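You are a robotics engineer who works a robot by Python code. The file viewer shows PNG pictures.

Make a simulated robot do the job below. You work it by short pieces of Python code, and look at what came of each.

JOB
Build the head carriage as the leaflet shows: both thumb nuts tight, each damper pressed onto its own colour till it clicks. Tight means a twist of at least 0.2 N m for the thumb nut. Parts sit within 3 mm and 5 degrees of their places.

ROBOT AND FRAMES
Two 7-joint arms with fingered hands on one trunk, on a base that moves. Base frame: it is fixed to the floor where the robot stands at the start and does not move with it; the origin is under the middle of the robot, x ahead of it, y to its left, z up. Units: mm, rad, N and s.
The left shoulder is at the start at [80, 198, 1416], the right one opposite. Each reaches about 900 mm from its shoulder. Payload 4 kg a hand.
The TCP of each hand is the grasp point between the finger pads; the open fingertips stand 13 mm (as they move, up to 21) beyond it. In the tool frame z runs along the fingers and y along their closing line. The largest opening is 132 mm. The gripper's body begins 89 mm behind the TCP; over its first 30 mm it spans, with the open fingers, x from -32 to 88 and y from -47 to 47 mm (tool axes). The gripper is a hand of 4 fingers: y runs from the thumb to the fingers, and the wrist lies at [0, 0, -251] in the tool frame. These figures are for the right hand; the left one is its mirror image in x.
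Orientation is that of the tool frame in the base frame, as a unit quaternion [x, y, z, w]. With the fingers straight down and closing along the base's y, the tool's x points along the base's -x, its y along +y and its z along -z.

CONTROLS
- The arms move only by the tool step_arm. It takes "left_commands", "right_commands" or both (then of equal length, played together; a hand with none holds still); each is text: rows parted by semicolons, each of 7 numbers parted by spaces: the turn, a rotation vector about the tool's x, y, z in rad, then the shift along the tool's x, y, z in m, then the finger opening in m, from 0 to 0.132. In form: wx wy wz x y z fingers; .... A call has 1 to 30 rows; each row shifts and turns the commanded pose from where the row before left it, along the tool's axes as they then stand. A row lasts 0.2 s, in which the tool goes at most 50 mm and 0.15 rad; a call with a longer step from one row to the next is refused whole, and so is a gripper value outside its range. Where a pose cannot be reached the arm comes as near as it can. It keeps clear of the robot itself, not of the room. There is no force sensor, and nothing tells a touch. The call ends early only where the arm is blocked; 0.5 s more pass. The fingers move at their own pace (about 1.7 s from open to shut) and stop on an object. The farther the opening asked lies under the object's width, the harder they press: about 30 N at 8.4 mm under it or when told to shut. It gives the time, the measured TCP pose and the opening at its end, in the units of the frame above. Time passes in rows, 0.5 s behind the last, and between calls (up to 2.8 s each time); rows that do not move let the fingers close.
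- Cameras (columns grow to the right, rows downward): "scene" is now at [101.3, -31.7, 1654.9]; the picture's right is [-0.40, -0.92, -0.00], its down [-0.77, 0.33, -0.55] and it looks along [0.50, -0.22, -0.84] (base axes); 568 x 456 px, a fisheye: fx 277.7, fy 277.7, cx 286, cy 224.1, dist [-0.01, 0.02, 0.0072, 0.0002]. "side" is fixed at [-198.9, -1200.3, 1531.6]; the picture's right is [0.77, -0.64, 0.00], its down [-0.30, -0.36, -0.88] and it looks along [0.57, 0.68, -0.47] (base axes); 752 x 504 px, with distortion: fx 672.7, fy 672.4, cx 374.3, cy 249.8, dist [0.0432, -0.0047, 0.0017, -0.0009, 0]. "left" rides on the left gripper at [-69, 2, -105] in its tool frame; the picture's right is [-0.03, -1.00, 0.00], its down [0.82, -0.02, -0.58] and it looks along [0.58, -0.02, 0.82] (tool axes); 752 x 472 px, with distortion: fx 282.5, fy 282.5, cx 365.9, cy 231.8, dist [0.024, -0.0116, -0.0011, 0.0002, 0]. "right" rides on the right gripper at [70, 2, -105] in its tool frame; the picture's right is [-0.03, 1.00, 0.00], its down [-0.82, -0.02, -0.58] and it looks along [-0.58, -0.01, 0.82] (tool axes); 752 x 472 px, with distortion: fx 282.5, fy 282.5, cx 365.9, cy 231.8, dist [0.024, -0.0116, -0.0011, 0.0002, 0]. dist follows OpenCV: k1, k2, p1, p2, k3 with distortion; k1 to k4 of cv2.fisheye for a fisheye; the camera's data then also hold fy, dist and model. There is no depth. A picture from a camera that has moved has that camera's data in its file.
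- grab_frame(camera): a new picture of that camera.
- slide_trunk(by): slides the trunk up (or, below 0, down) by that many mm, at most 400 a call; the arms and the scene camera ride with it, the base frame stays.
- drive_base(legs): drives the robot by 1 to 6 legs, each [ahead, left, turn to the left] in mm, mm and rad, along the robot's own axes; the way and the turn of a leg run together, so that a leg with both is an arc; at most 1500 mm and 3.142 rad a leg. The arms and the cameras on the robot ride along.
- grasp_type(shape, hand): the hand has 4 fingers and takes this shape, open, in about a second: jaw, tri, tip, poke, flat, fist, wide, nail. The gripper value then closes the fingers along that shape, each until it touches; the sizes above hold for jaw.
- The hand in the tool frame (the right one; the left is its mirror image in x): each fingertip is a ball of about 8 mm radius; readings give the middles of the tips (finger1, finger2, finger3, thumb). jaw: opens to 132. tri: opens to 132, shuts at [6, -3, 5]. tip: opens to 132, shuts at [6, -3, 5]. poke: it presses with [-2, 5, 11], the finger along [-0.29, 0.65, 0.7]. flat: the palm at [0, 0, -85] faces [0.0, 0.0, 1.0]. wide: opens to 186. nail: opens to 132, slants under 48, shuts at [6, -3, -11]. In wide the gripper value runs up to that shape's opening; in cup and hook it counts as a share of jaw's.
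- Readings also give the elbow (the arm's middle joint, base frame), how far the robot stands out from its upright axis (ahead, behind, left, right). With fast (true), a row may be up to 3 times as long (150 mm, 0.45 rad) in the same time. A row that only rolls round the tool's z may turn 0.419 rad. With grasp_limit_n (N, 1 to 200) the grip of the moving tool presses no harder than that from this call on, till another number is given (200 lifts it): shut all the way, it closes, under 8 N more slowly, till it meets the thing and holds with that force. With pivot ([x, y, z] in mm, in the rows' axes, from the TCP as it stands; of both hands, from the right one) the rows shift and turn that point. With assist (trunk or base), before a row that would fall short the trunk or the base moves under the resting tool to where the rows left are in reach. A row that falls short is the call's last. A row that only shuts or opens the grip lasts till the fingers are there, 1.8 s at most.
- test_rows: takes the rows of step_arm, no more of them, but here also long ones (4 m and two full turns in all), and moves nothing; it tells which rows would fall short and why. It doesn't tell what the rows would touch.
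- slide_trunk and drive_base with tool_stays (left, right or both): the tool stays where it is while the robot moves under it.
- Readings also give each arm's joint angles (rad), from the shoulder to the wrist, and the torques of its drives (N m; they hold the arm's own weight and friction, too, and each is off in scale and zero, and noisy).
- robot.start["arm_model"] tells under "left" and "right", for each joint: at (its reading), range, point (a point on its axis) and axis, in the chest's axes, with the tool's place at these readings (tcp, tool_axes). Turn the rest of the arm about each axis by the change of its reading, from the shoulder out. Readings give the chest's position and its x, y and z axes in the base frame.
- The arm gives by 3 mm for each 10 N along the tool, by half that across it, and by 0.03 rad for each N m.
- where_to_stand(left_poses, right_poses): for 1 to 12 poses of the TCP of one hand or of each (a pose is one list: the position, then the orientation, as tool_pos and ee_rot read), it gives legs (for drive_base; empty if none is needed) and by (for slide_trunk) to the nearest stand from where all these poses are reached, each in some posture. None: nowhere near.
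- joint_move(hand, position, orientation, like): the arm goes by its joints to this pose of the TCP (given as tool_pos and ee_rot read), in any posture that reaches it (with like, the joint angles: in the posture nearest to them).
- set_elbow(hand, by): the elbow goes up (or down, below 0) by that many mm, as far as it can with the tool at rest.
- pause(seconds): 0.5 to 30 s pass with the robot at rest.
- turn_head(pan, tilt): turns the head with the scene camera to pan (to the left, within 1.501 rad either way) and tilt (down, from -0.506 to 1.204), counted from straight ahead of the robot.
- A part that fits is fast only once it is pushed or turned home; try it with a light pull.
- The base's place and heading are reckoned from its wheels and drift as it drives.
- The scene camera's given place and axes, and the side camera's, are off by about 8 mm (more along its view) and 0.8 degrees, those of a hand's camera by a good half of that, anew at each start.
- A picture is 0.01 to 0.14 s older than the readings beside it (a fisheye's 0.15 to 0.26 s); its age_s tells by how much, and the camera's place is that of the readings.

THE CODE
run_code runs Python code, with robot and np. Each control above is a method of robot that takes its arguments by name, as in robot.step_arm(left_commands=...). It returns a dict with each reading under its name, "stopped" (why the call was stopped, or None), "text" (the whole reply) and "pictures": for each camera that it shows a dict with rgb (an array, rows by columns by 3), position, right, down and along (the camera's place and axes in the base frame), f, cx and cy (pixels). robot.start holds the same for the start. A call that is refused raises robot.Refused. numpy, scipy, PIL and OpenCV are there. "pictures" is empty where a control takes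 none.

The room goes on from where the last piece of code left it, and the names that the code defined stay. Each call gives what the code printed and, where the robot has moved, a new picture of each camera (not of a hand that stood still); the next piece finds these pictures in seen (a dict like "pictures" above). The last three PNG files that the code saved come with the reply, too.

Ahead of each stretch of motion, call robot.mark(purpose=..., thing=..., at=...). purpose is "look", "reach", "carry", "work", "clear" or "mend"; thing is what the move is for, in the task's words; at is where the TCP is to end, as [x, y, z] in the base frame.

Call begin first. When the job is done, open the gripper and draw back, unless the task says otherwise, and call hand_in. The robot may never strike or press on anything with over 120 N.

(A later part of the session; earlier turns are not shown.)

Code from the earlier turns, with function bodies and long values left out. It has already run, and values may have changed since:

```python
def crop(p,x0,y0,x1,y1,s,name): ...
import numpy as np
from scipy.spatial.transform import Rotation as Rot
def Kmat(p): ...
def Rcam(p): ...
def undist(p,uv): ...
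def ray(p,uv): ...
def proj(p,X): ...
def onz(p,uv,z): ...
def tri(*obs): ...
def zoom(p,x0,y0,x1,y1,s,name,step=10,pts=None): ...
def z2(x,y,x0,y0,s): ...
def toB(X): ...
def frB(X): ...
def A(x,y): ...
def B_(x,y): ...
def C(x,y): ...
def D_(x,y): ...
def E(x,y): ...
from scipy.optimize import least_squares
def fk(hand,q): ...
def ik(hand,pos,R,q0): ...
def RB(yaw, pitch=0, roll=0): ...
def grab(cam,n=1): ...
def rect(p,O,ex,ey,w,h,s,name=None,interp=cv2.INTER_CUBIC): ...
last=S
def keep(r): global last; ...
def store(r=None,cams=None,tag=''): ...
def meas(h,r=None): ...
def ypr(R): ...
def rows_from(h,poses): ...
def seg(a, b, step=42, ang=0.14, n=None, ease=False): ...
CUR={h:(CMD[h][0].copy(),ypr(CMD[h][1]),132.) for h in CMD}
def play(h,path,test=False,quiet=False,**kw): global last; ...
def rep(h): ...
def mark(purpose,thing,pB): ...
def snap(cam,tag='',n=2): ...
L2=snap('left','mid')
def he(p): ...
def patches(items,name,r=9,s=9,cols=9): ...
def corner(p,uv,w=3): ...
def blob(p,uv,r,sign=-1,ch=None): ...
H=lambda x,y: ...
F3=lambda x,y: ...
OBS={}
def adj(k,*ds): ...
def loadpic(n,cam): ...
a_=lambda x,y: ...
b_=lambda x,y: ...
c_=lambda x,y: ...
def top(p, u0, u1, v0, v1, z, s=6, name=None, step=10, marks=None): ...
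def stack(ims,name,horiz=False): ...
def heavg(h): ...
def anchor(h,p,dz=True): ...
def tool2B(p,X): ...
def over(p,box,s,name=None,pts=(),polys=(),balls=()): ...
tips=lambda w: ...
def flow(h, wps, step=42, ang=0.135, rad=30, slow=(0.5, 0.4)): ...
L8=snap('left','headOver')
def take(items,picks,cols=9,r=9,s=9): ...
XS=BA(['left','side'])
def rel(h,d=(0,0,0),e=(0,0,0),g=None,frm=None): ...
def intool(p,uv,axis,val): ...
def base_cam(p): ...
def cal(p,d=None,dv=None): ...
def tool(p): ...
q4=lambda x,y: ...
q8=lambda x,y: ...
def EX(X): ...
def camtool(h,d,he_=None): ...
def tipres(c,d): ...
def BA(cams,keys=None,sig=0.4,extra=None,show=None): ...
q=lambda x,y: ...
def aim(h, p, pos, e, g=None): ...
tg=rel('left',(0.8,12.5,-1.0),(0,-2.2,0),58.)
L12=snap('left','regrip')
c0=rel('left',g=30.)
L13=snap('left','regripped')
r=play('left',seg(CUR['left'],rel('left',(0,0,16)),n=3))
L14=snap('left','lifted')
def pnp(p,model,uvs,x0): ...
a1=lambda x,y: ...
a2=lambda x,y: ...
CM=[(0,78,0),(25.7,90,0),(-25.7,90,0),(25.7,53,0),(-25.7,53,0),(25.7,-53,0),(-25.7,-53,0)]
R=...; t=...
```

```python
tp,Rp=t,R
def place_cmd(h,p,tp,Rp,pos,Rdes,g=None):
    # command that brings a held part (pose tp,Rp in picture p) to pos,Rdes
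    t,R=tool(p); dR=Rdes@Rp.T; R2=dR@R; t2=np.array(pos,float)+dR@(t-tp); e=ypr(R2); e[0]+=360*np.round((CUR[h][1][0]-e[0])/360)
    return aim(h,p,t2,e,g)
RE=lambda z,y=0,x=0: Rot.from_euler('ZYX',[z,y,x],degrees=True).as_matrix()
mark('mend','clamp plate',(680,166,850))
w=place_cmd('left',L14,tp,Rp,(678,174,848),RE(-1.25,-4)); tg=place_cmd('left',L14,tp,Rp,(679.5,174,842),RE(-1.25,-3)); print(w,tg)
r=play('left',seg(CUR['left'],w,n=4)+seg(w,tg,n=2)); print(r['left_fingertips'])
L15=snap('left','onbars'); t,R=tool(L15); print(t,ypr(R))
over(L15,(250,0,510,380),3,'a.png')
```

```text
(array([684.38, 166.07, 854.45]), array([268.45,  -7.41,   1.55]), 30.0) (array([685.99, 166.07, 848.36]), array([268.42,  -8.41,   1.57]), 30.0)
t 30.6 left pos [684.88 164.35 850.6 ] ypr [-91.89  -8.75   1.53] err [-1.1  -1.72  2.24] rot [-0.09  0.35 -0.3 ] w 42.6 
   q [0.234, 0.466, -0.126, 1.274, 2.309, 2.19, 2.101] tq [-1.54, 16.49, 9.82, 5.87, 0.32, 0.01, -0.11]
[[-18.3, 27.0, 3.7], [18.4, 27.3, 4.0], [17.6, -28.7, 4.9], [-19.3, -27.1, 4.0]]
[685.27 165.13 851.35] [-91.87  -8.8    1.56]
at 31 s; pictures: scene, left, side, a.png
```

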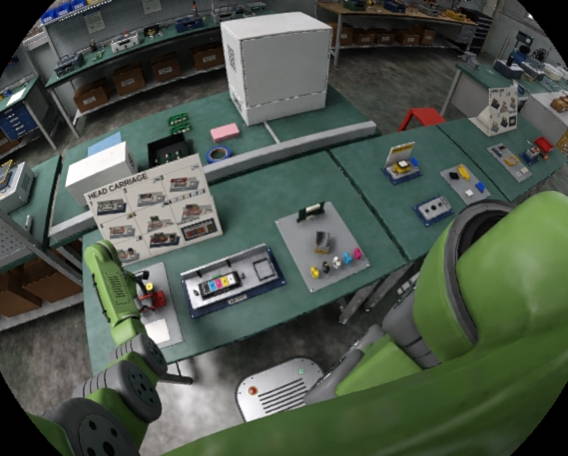

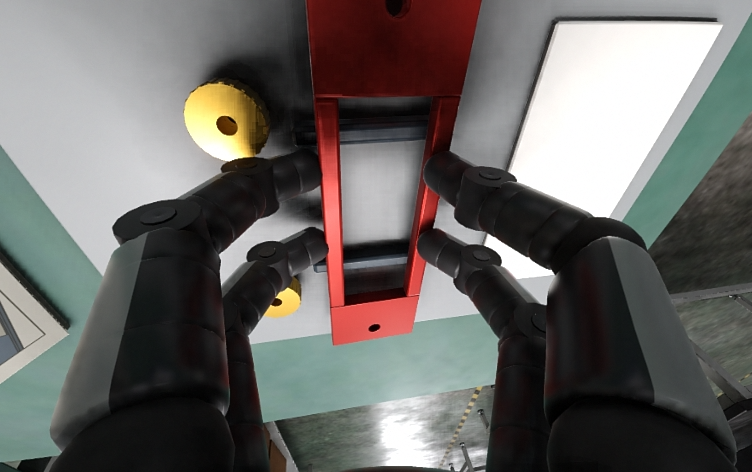

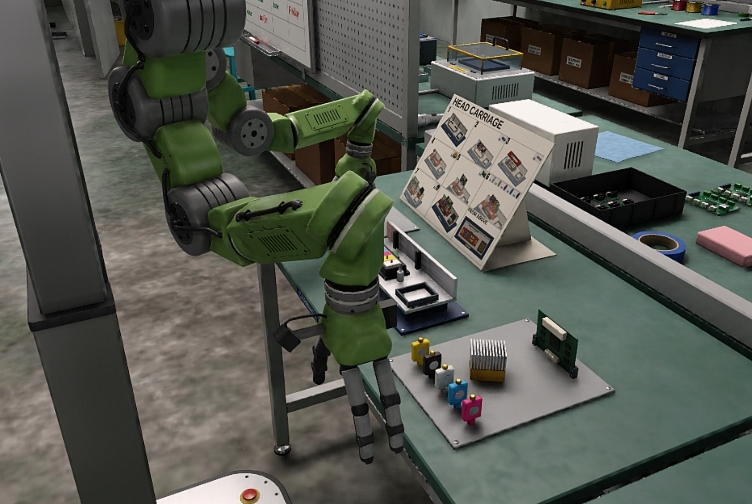

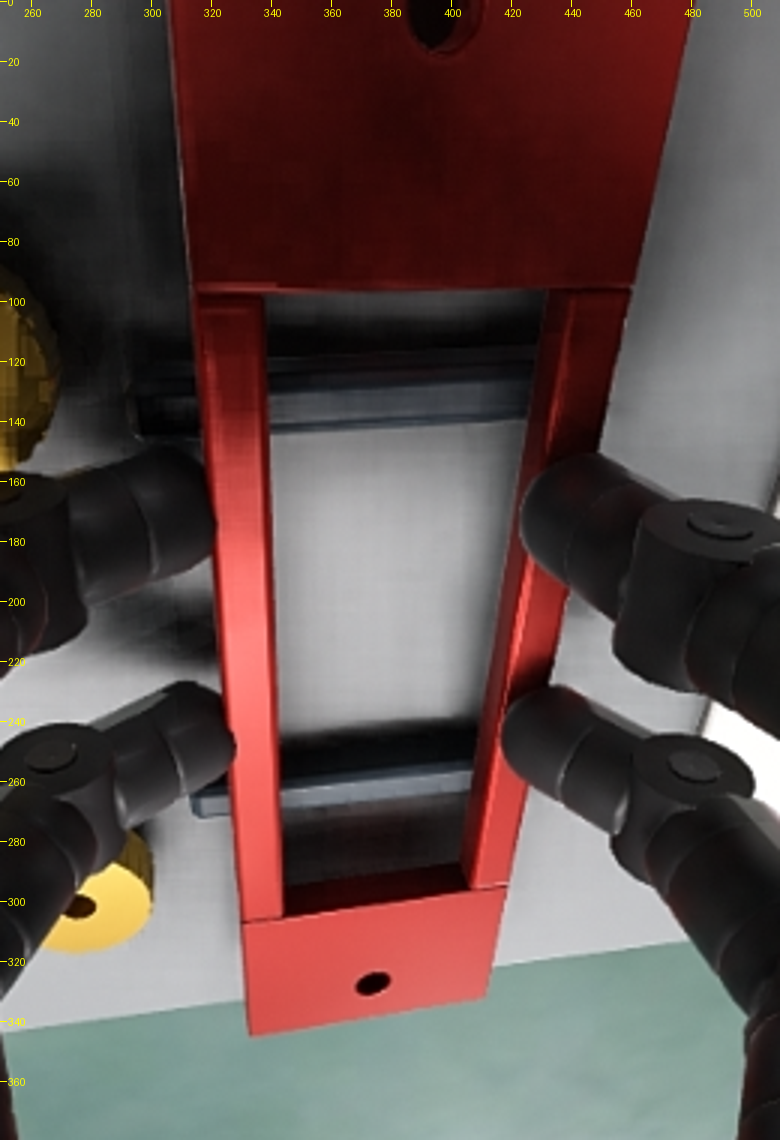

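```python
tp,Rp=pnp(L15,CM,[a1(373,984),a1(251,1036),a1(487,996),a1(242,922),a1(508,885),a1(190,289),a1(634,286)],[679,173,843,-2,-3,0])
mid_=rel('left',(-3.5,2,0),(0,3,-.5),64.)
tg=aim('left',L15,(tp[0],170,844.5),(268.5,1,0),66.)
r=play('left',[rel('left',g=56.)]+seg(CUR['left'],mid_,n=2)+seg(mid_,tg,n=2),grasp_limit_n=30); print(r['left_fingertips'])
L16=snap('left','flat'); t,R=tool(L16); print(t,ypr(R))
over(L16,(200,0,560,380),3,'a.png')
```

```text
pose [680.52 172.95 844.93  -1.66  -2.19  -0.21] rms 0.38
t 32.9 left pos [678.8  172.04 841.7 ] ypr [-91.22   1.07  -0.12] err [-2.44  1.1   0.18] rot [-0.12  0.32 -0.01] w 62.0 
   q [0.29, 0.309, -0.108, 1.464, 2.48, 2.016, 2.161] tq [-0.47, 17.67, 12.49, 7.69, 0.25, -0.15, -0.05]
[[-17.9, 34.9, 4.2], [17.5, 36.0, 4.8], [18.5, -36.9, 5.2], [-19.5, -42.9, 5.4]]
[679.48 172.15 841.48] [-91.24   1.17  -0.12]
at 33 s; pictures: scene, left, side, a.png
```

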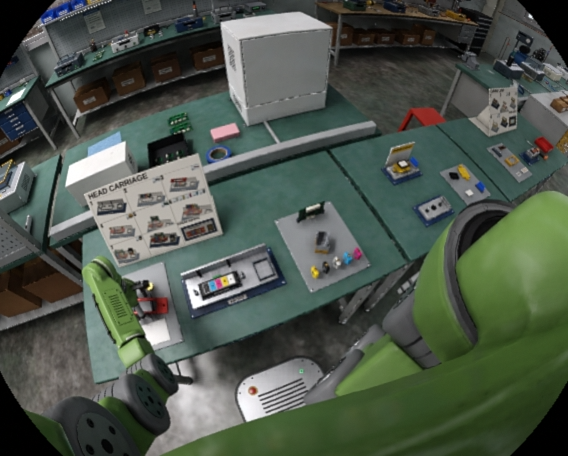

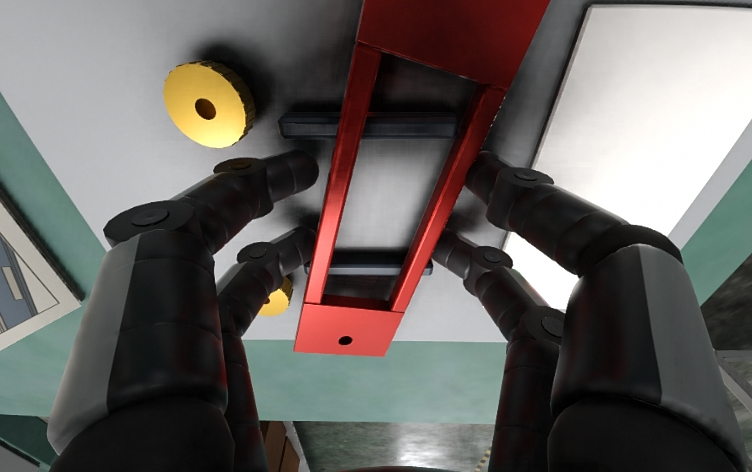

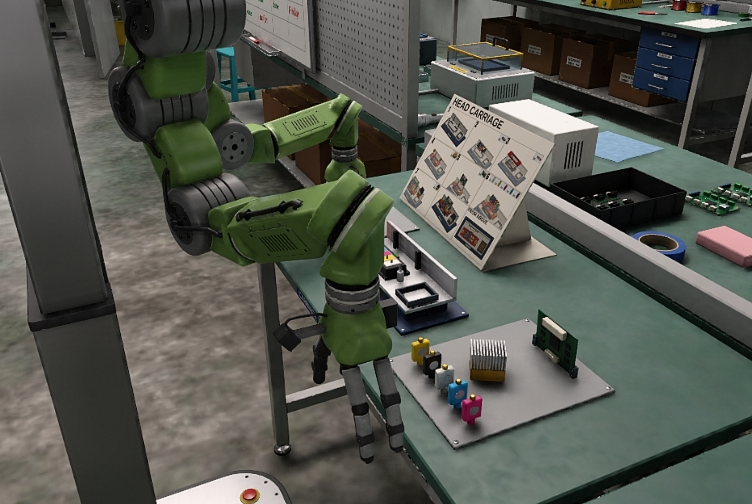

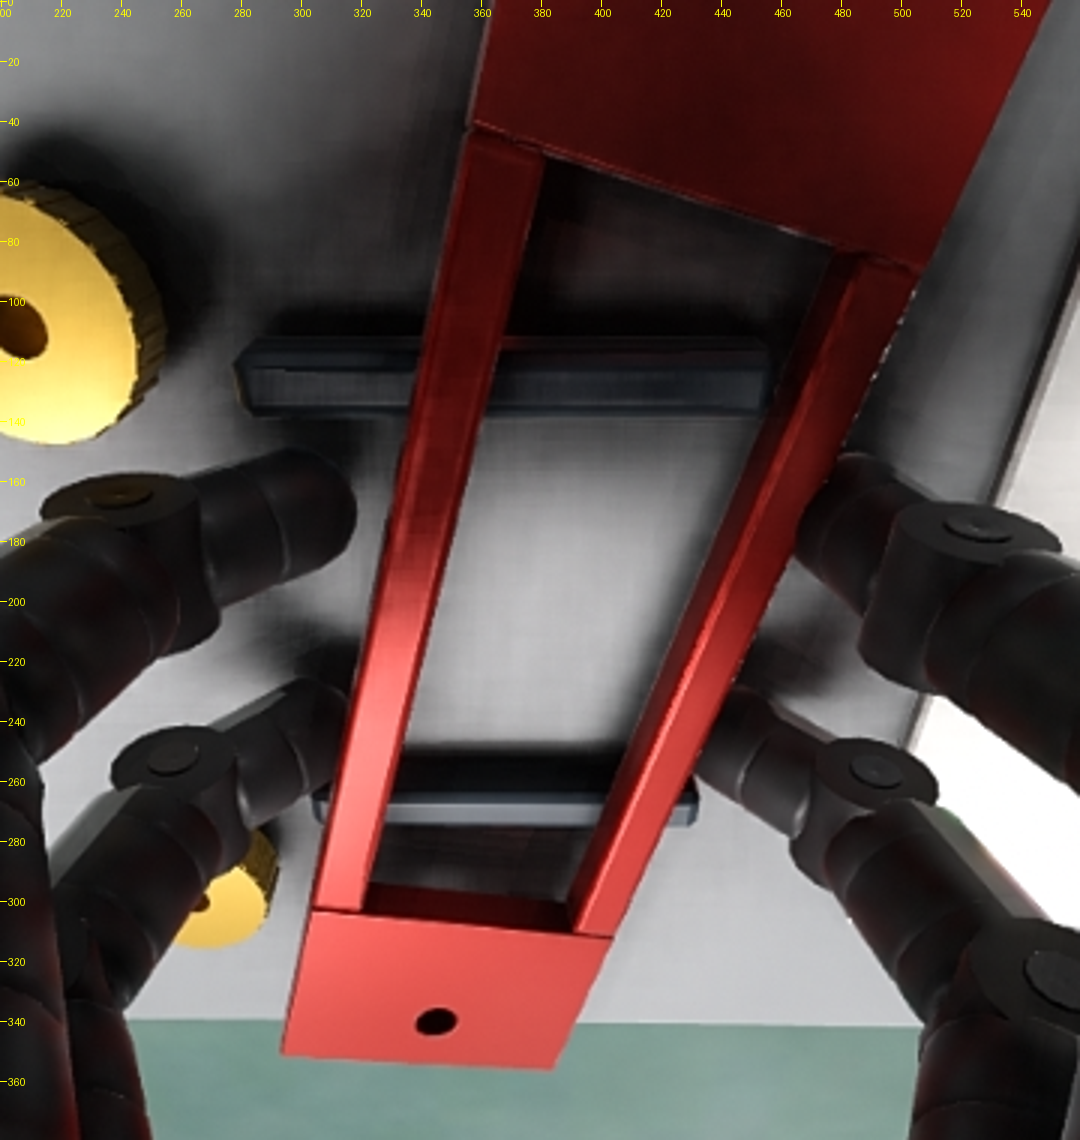

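```python
a3=lambda x,y:z2(x,y,200,0,3)
tp,Rp=pnp(L16,CM,[a3(436,1021),a3(283,1054),a3(553,1069),a3(313,908),a3(612,937),a3(468,122),a3(922,268)],[679,173,843,-15,0,0])
print(tool2B(L16,last['left_fingertips']))
print((tool2B(L16,last['left_fingertips'])-tp)@Rp)
sdn=snap('side',n=3); scn=snap('scene',n=3)
stack([over(scn,(100,255,200,365),8)],'a.png')
over(L16,(200,120,560,300),4,'b.png',balls=[(X,8) for X in tool2B(L16,last['left_fingertips'])])
```

```text
pose [674.2  169.22 843.38 -14.97  -6.92   4.81] rms 0.28
[[714.07 153.49 838.02]
 [715.94 188.86 837.39]
 [643.11 191.43 835.5 ]
 [636.29 153.57 835.24]]
[[ 41.62  -5.75 -10.  ]
 [ 34.28  28.8  -12.65]
 [-36.46  13.09  -4.62]
 [-33.32 -25.17  -2.05]]
at 33 s; pictures: a.png, b.png
```

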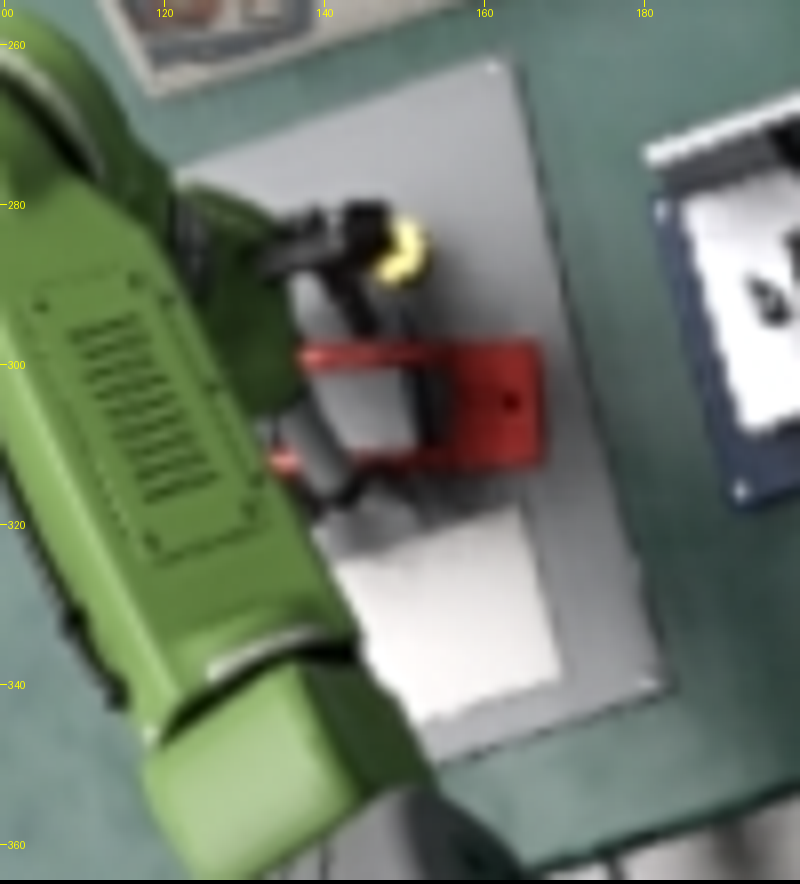

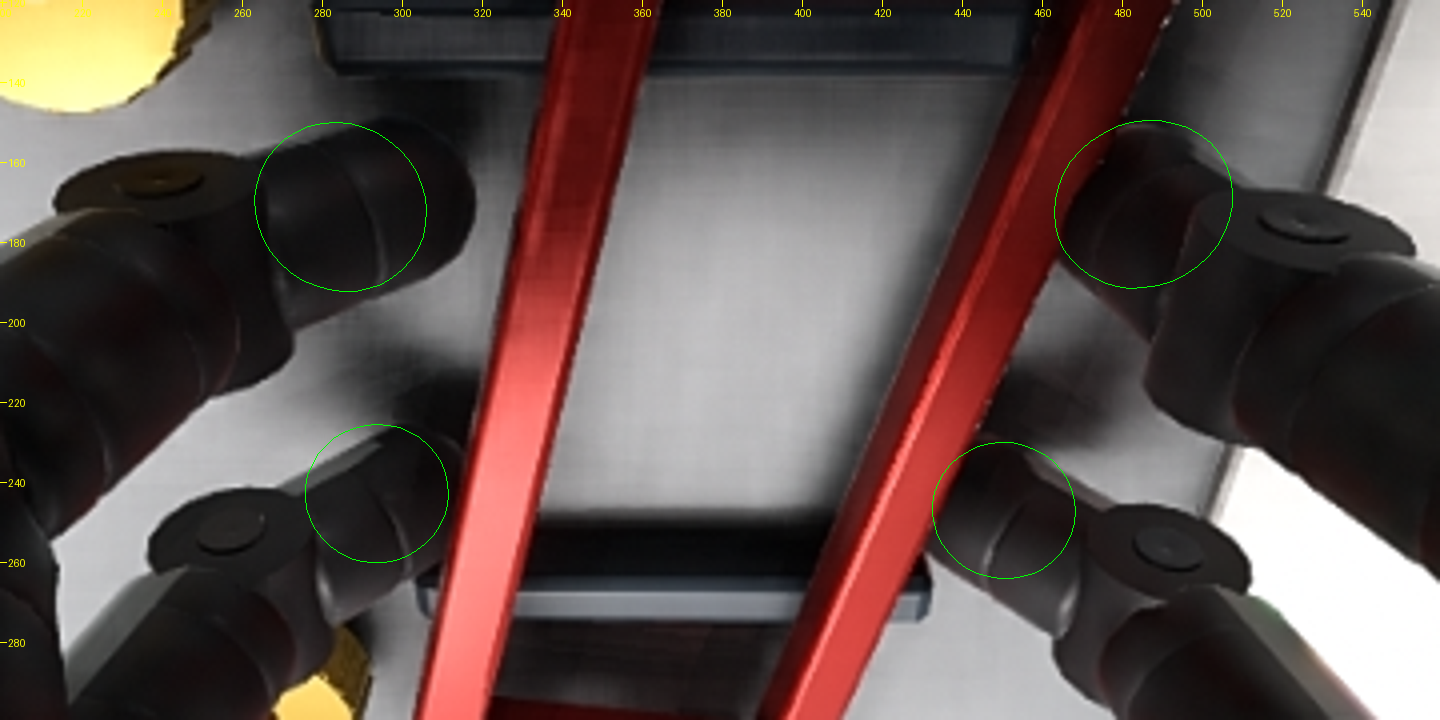

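```python
L17=snap('left','rest'); print(L17['age_s'],toB(L17['position']),toB(L16['position']))
over(L17,(200,0,560,380),3,'a.png',balls=[(X,8) for X in tool2B(L17,last['left_fingertips'])])
print(last['text'])
```

```text
0.091 [678.35 102.36 946.2 ] [678.35 102.36 946.2 ]
clock: 32.9
left_tool_pos: [700.2, -8.9, 841.7]
left_ee_rot: [0.8, 0.601, 0.005, 0.008]
left_gripper_width: 62.0
left_shape: jaw
left_fingertips: [[-17.9, 34.9, 4.2], [17.5, 36.0, 4.8], [18.5, -36.9, 5.2], [-19.5, -42.9, 5.4]]
left_joint angles: [0.29, 0.309, -0.108, 1.464, 2.48, 2.016, 2.161]
left_joint torques: [-0.47, 17.67, 12.49, 7.69, 0.25, -0.15, -0.05]
left_elbow: [387.5, -15.2, 1099.9]
right_tool_pos: [183.7, -690.4, 987.0]
right_ee_rot: [0.13, 0.991, 0.0, -0.001]
right_gripper_width: 132.0
right_shape: jaw
right_fingertips: [[18.3, 73.7, 5.2], [-18.7, 73.6, 4.5], [-18.4, -75.0, 4.6], [18.1, -73.2, 5.0]]
right_joint angles: [1.248, -0.649, 1.058, 1.59, 2.025, 2.662, -0.794]
right_joint torques: [0.08, 3.94, 11.65, 7.6, 0.04, -0.09, 0.03]
right_elbow: [164.4, -400.9, 1143.4]
left joints allow a turn about the tool's z of: [5.061, -0.698]
trunk travel left (down, up): [-828.0, 12.0]
robot x, y, heading: [142.7, -186.6, -0.259]
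stands out: [563.0, 275.0, 379.0, 556.0]
chest position: [139.9, -189.1, 1418.6]
chest axes: [[0.966, -0.2586, -0.0007], [0.2586, 0.966, -0.0001], [0.0007, -0.0001, 1.0]]
head pan, tilt: [-0.408, 0.991]
at 33 s; pictures: a.png
```

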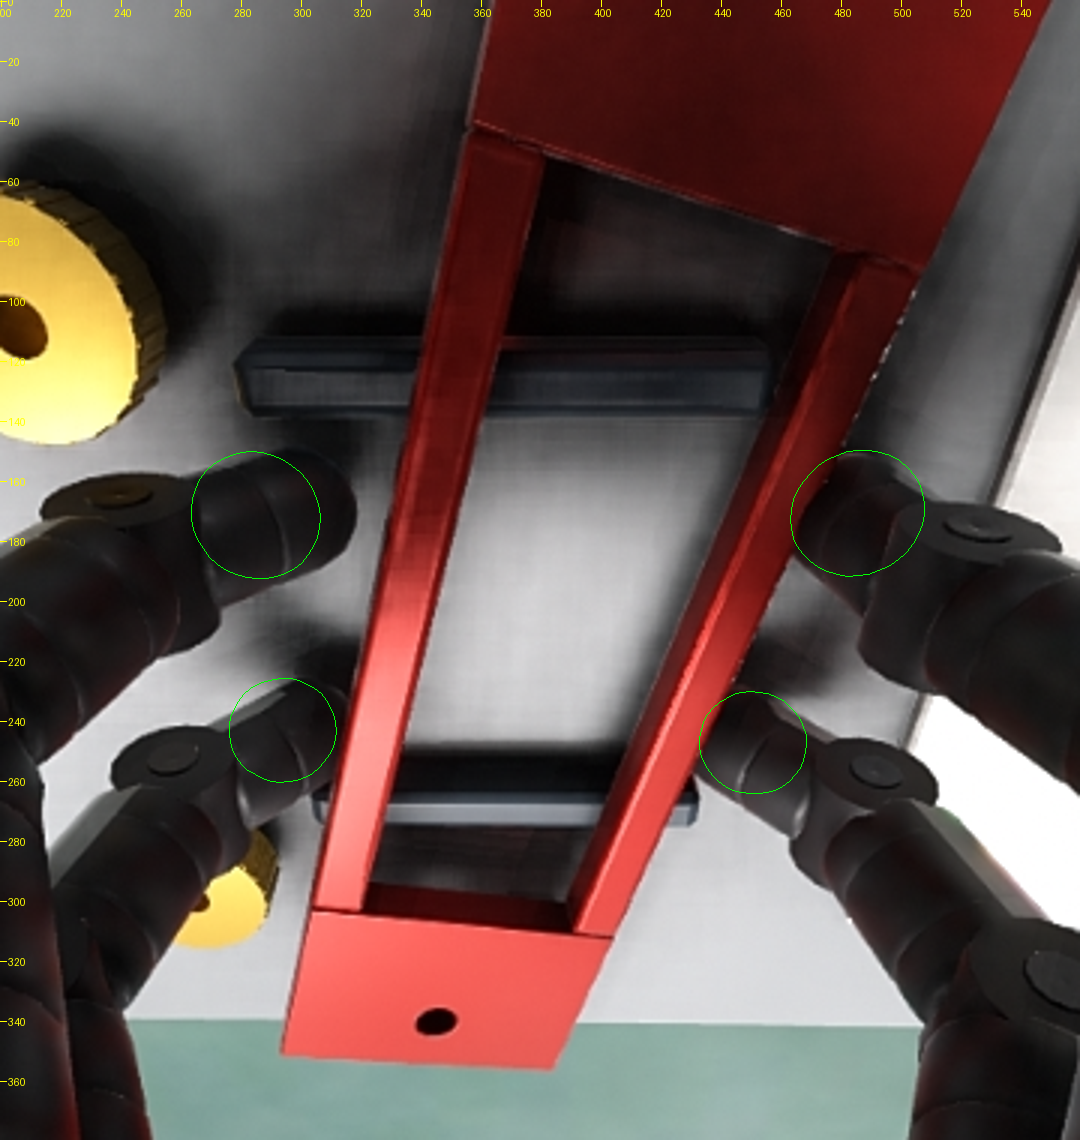

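```python
Rt=Rp@RB(270); e=ypr(Rt); e[0]+=360; pos=tp+Rp@np.array([0,0,-2.3+5]); print(pos,e)
tg=aim('left',L16,pos,e,70.)
r=play('left',seg(CUR['left'],tg,n=4,ease=True)); print(r['left_fingertips'])
L18=snap('left','aligned'); t,R=tool(L18); print(t,ypr(R))
over(L18,(200,0,560,380),3,'a.png',balls=[(X,8) for X in tool2B(L18,last['left_fingertips'])],polys=[np.array([(25.7,90,0),(-25.7,90,0),(-25.7,-53,0),(25.7,-53,0)])@Rp.T+tp])
```

```text
[673.83 169.09 846.05] [255.52   7.91   2.89]
t 34.2 left pos [675.68 168.2  846.1 ] ypr [-104.51    7.94    2.96] err [0.1  0.33 0.02] rot [-0.05  0.2  -0.05] w 69.7 
   q [0.272, 0.18, -0.086, 1.614, 2.52, 1.897, 2.004] tq [-0.39, 12.09, 8.61, 6.09, 0.19, 0.03, -0.05]
[[-18.3, 43.9, 5.3], [18.3, 42.9, 4.6], [17.8, -42.8, 5.0], [-19.5, -42.9, 5.4]]
[675.73 168.12 846.71] [-104.48    7.92    2.97]
at 34 s; pictures: scene, left, side, a.png
```

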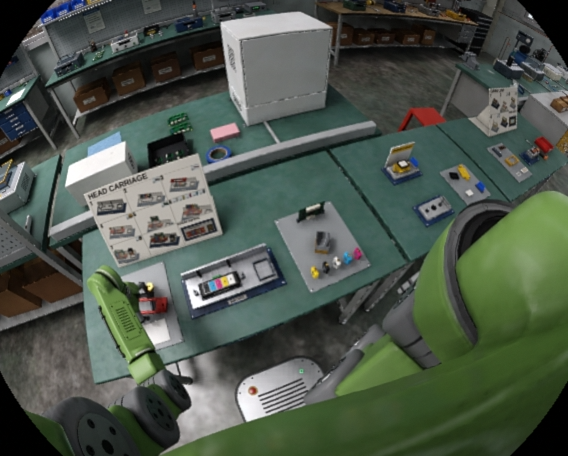

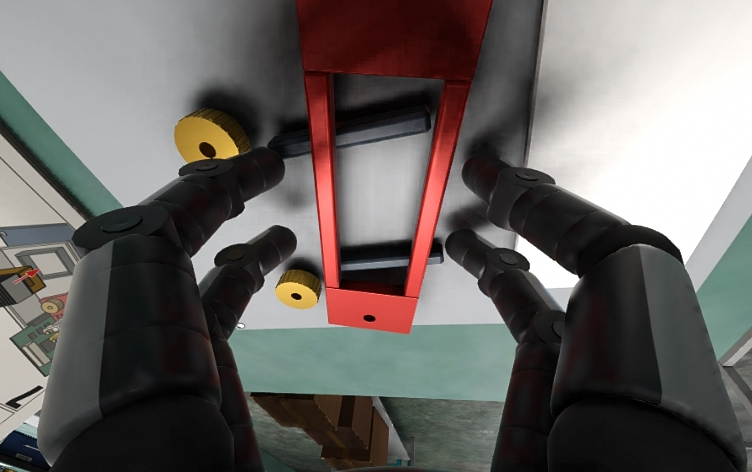

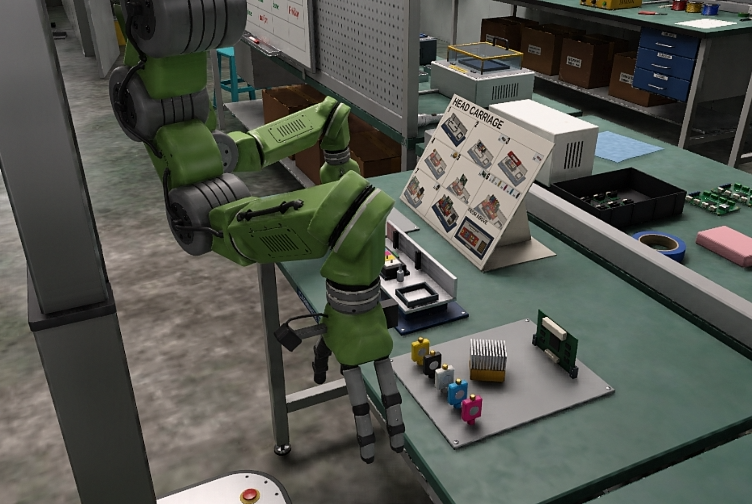

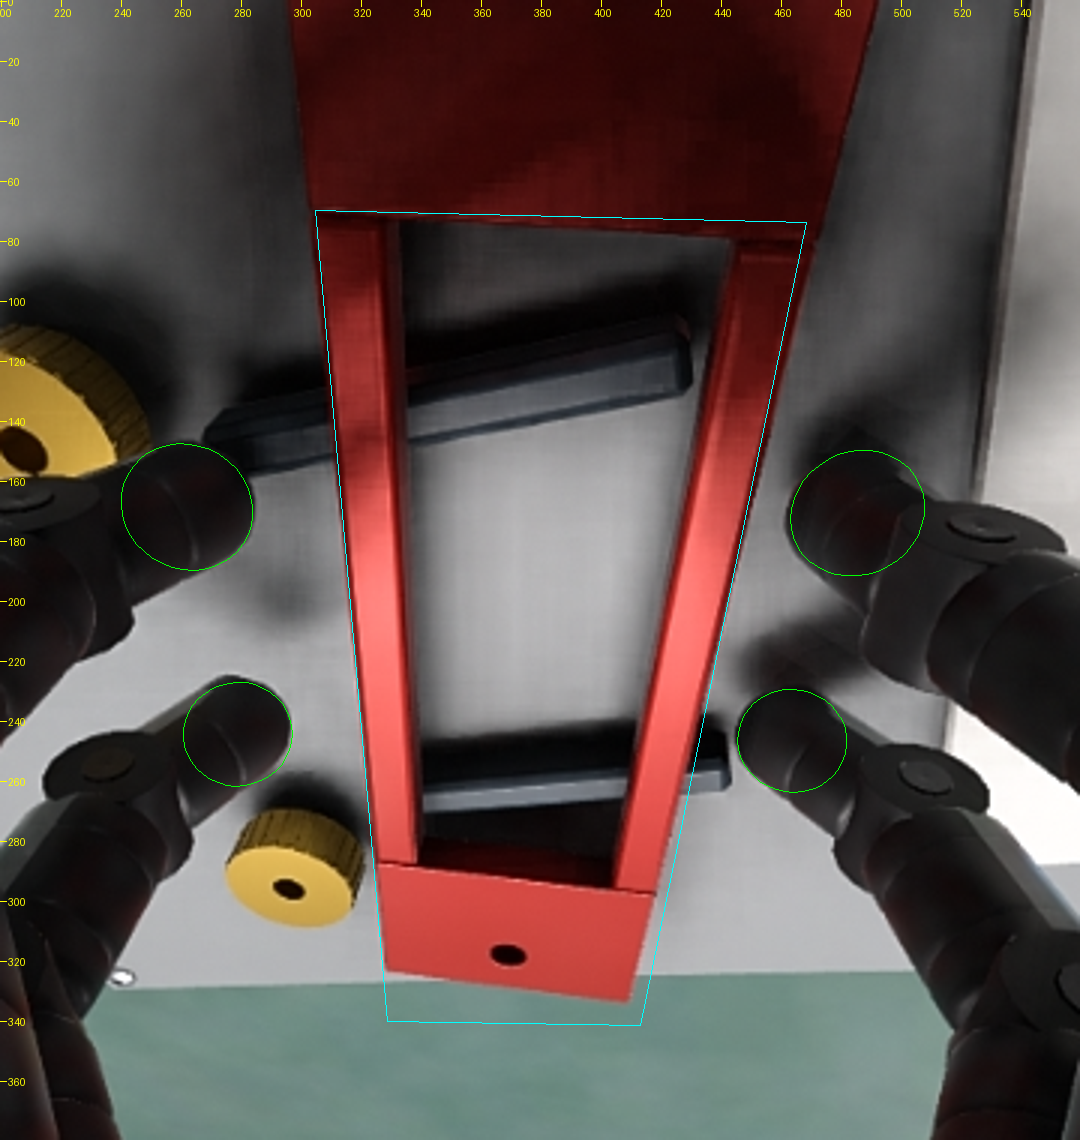

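```python
tp,Rp=pnp(L18,CM,[a3(508,955),a3(385,970),a3(629,1001),a3(377,860),a3(656,893),a3(311,211),a3(819,240)],[675,169,841,-15,0,0])
print((tool2B(L18,last['left_fingertips'])-tp)@Rp)
```

```text
pose [675.13 169.15 842.86 -15.47  -0.35  -0.21] rms 0.29
[[ 45.43 -18.24   2.  ]
 [ 43.69  18.14   5.81]
 [-41.39  16.99  -4.43]
 [-40.77 -20.13  -8.13]]
at 34 s; pictures: none, as the robot has not moved
```

```python
tg=aim('left',L18,(675.2,170.2,845.3),(265,1,0),70.)
m_=((CUR['left'][0]+tg[0])/2+[0,.5,.5],np.array([tg[1][0]-1,(CUR['left'][1][1]+tg[1][1])/2+1,(CUR['left'][1][2]+tg[1][2])/2]),70.)
r=play('left',seg(CUR['left'],m_,n=2)+seg(m_,tg,n=2)+[(tg[0],tg[1],70.),(tg[0],tg[1],30.)],grasp_limit_n=20); print(r['left_fingertips'])
L19=snap('left','grip3'); t,R=tool(L19); print(t,ypr(R))
over(L19,(200,0,560,380),3,'a.png',balls=[(X,8) for X in tool2B(L19,last['left_fingertips'])])
```

```text
t 37.0 left pos [674.74 169.4  844.  ] ypr [-95.25   1.22   0.02] err [-0.3  -0.56 -0.67] rot [-0.01  0.   -0.28] w 49.0 
   q [0.29, 0.279, -0.087, 1.491, 2.464, 2.04, 2.079] tq [-0.49, 16.71, 11.48, 7.11, 0.1, 0.1, -0.05]
[[-17.6, 28.4, 4.1], [17.1, 33.2, 5.0], [18.0, -29.4, 3.7], [-18.1, -33.3, 5.4]]
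[674.88 170.01 844.91] [-95.27   1.18   0.06]
at 37 s; pictures: scene, left, side, a.png
```

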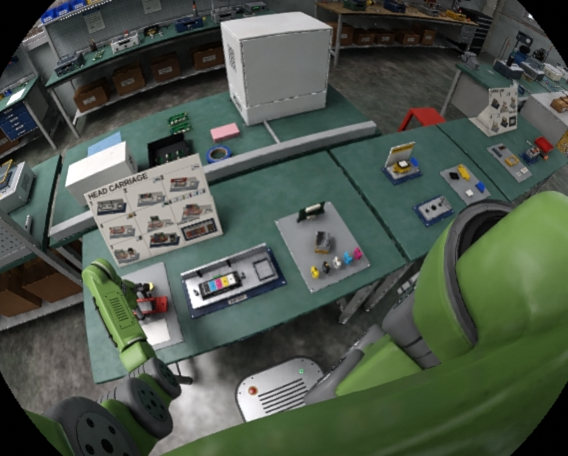

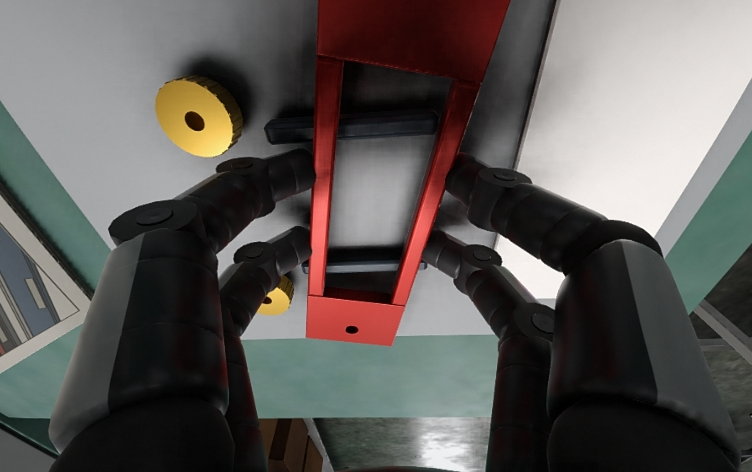

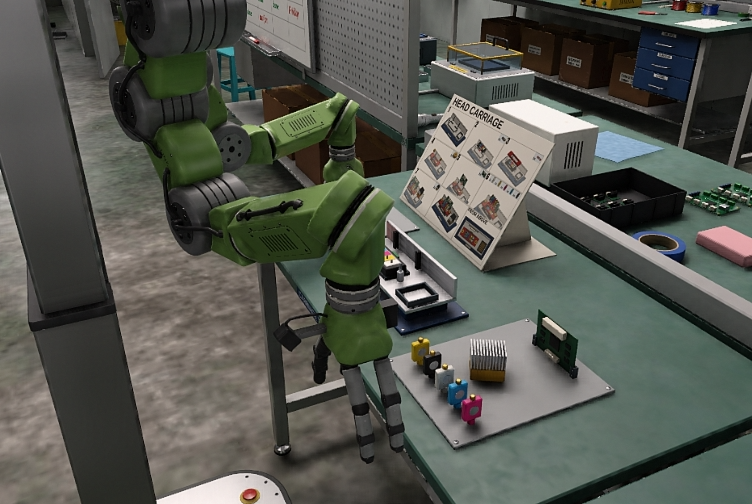

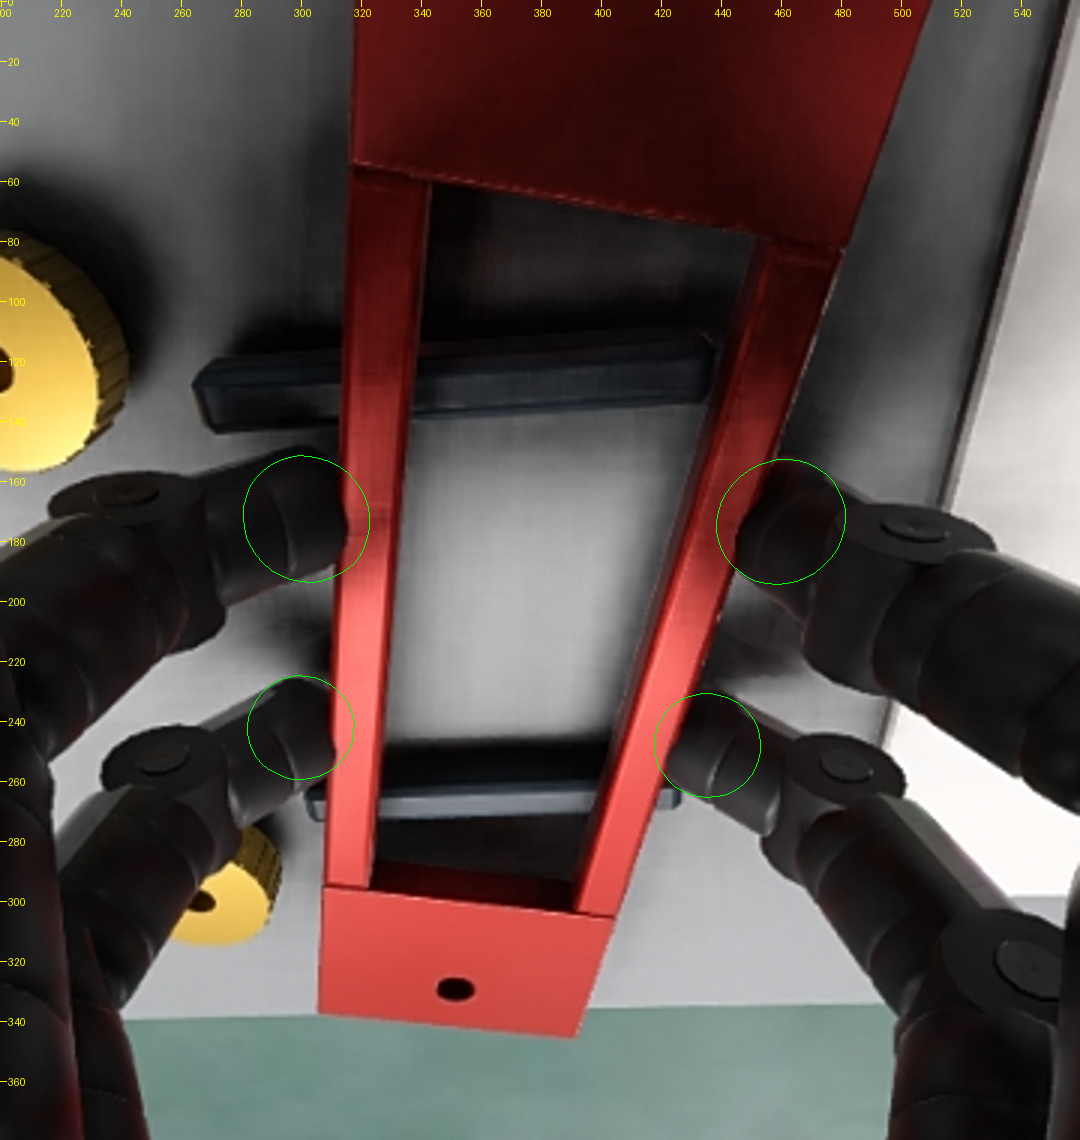

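```python
tp,Rp=pnp(L19,CM,[a3(455,989),a3(319,1011),a3(576,1037),a3(324,885),a3(613,917),a3(352,160),a3(846,247)],[675,169,841,-12,0,0])
mark('carry','clamp plate',(642,-108,888))
hv=place_cmd('left',L19,tp,Rp,(642,-107.8,937),np.eye(3)); hv=(hv[0]+[1,0,-2],hv[1],hv[2]); print(hv)
p0=CUR['left'][0]
path=flow('left',[((p0[0],p0[1],p0[2]+45),CUR['left'][1],30.),((665,90,945),hv[1],30.),hv],rad=35,step=38)
r=play('left',path); print(r['left_fingertips'])
L20=snap('left','clampOver'); t,R=tool(L20); print(t,ypr(R))
over(L20,(200,0,560,380),4,'a.png',pts=[XS['studL']])
```

```text
pose [674.98 168.67 843.85 -12.31  -0.35   0.34] rms 0.39
(array([ 642.79, -106.55,  935.82]), array([277.34,   0.83,  -0.04]), 30.0)
t 39.7 left pos [ 642.32 -106.5   935.8 ] ypr [-82.59   0.57   0.03] err [-0.47  0.05 -0.02] rot [0.07 0.25 0.07] w 49.2 
   q [-0.396, 0.204, 0.042, 1.733, 2.093, 2.578, 2.62] tq [0.54, 14.78, 11.73, 7.61, 0.13, -0.03, -0.11]
[[-17.6, 28.4, 4.1], [17.1, 33.2, 5.0], [18.0, -29.4, 3.7], [-18.1, -33.3, 5.4]]
[ 642.07 -106.84  936.09] [-82.6    0.6   -0.06]
at 40 s; pictures: scene, left, side, a.png
```

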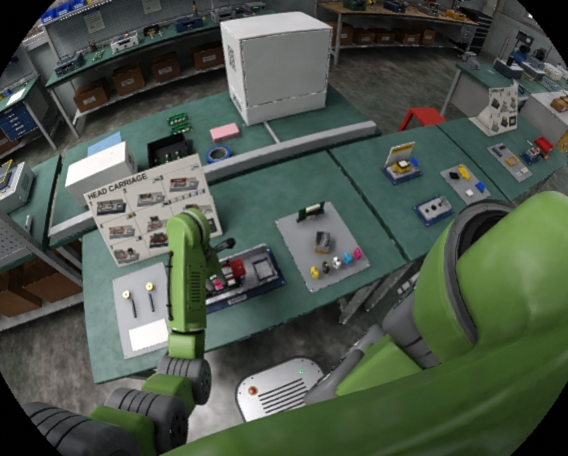

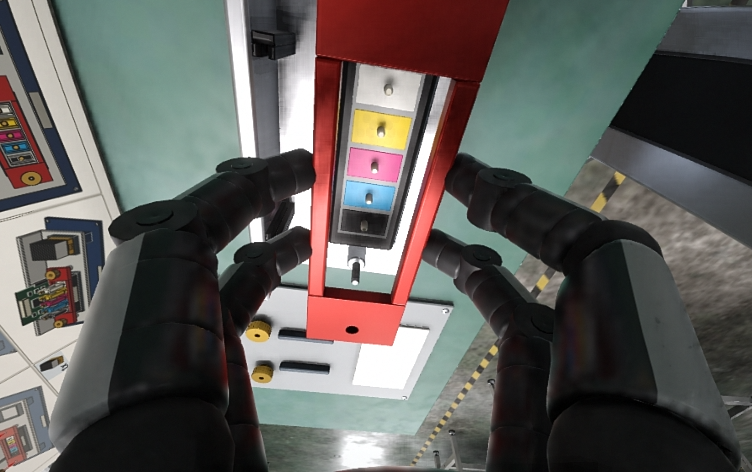

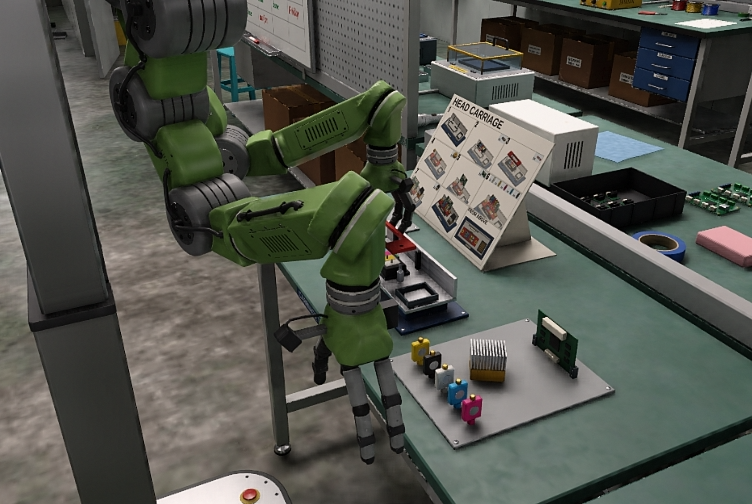

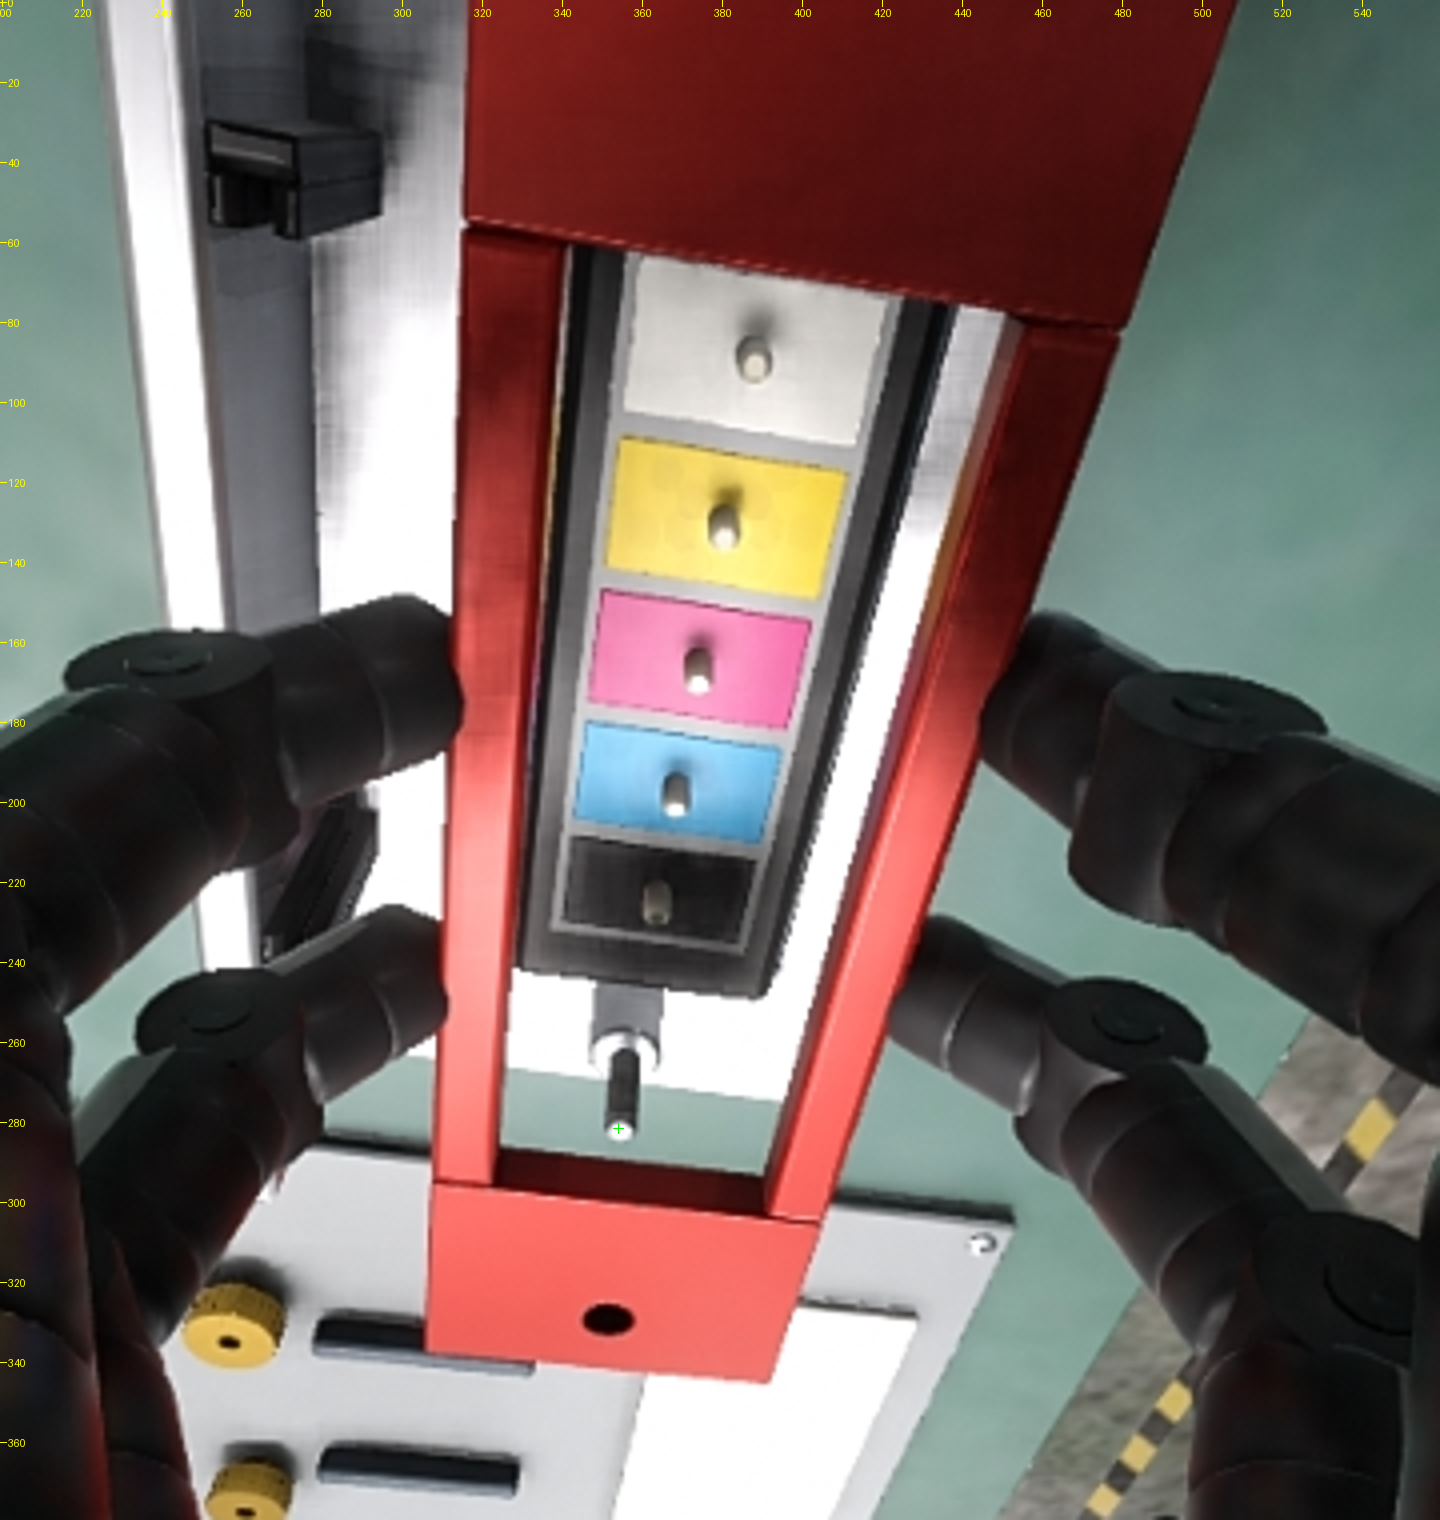

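```python
q=lambda x,y:z2(x,y,200,0,4)
OBS['studL'].append((L20,q(620,1131))); OBS['matLFR'].append((L20,q(981,1244))); OBS['nutR'].append((L20,q(229,1341))); OBS['nutL'].append((L20,q(245,1512)))
def br(p,g=0.55):
    q=dict(p); q['rgb']=(255*(p['rgb']/255.)**g).astype(np.uint8); return q
stack([over(br(L20),(240,20,305,70),9),over(br(L8),(180,50,265,100),9)],'a.png',True)
stack([over(br(L2),(360,200,390,250),14),over(br(L2),(365,92,395,135),14)],'b.png',True)
```

```text
at 40 s; pictures: a.png, b.png
```

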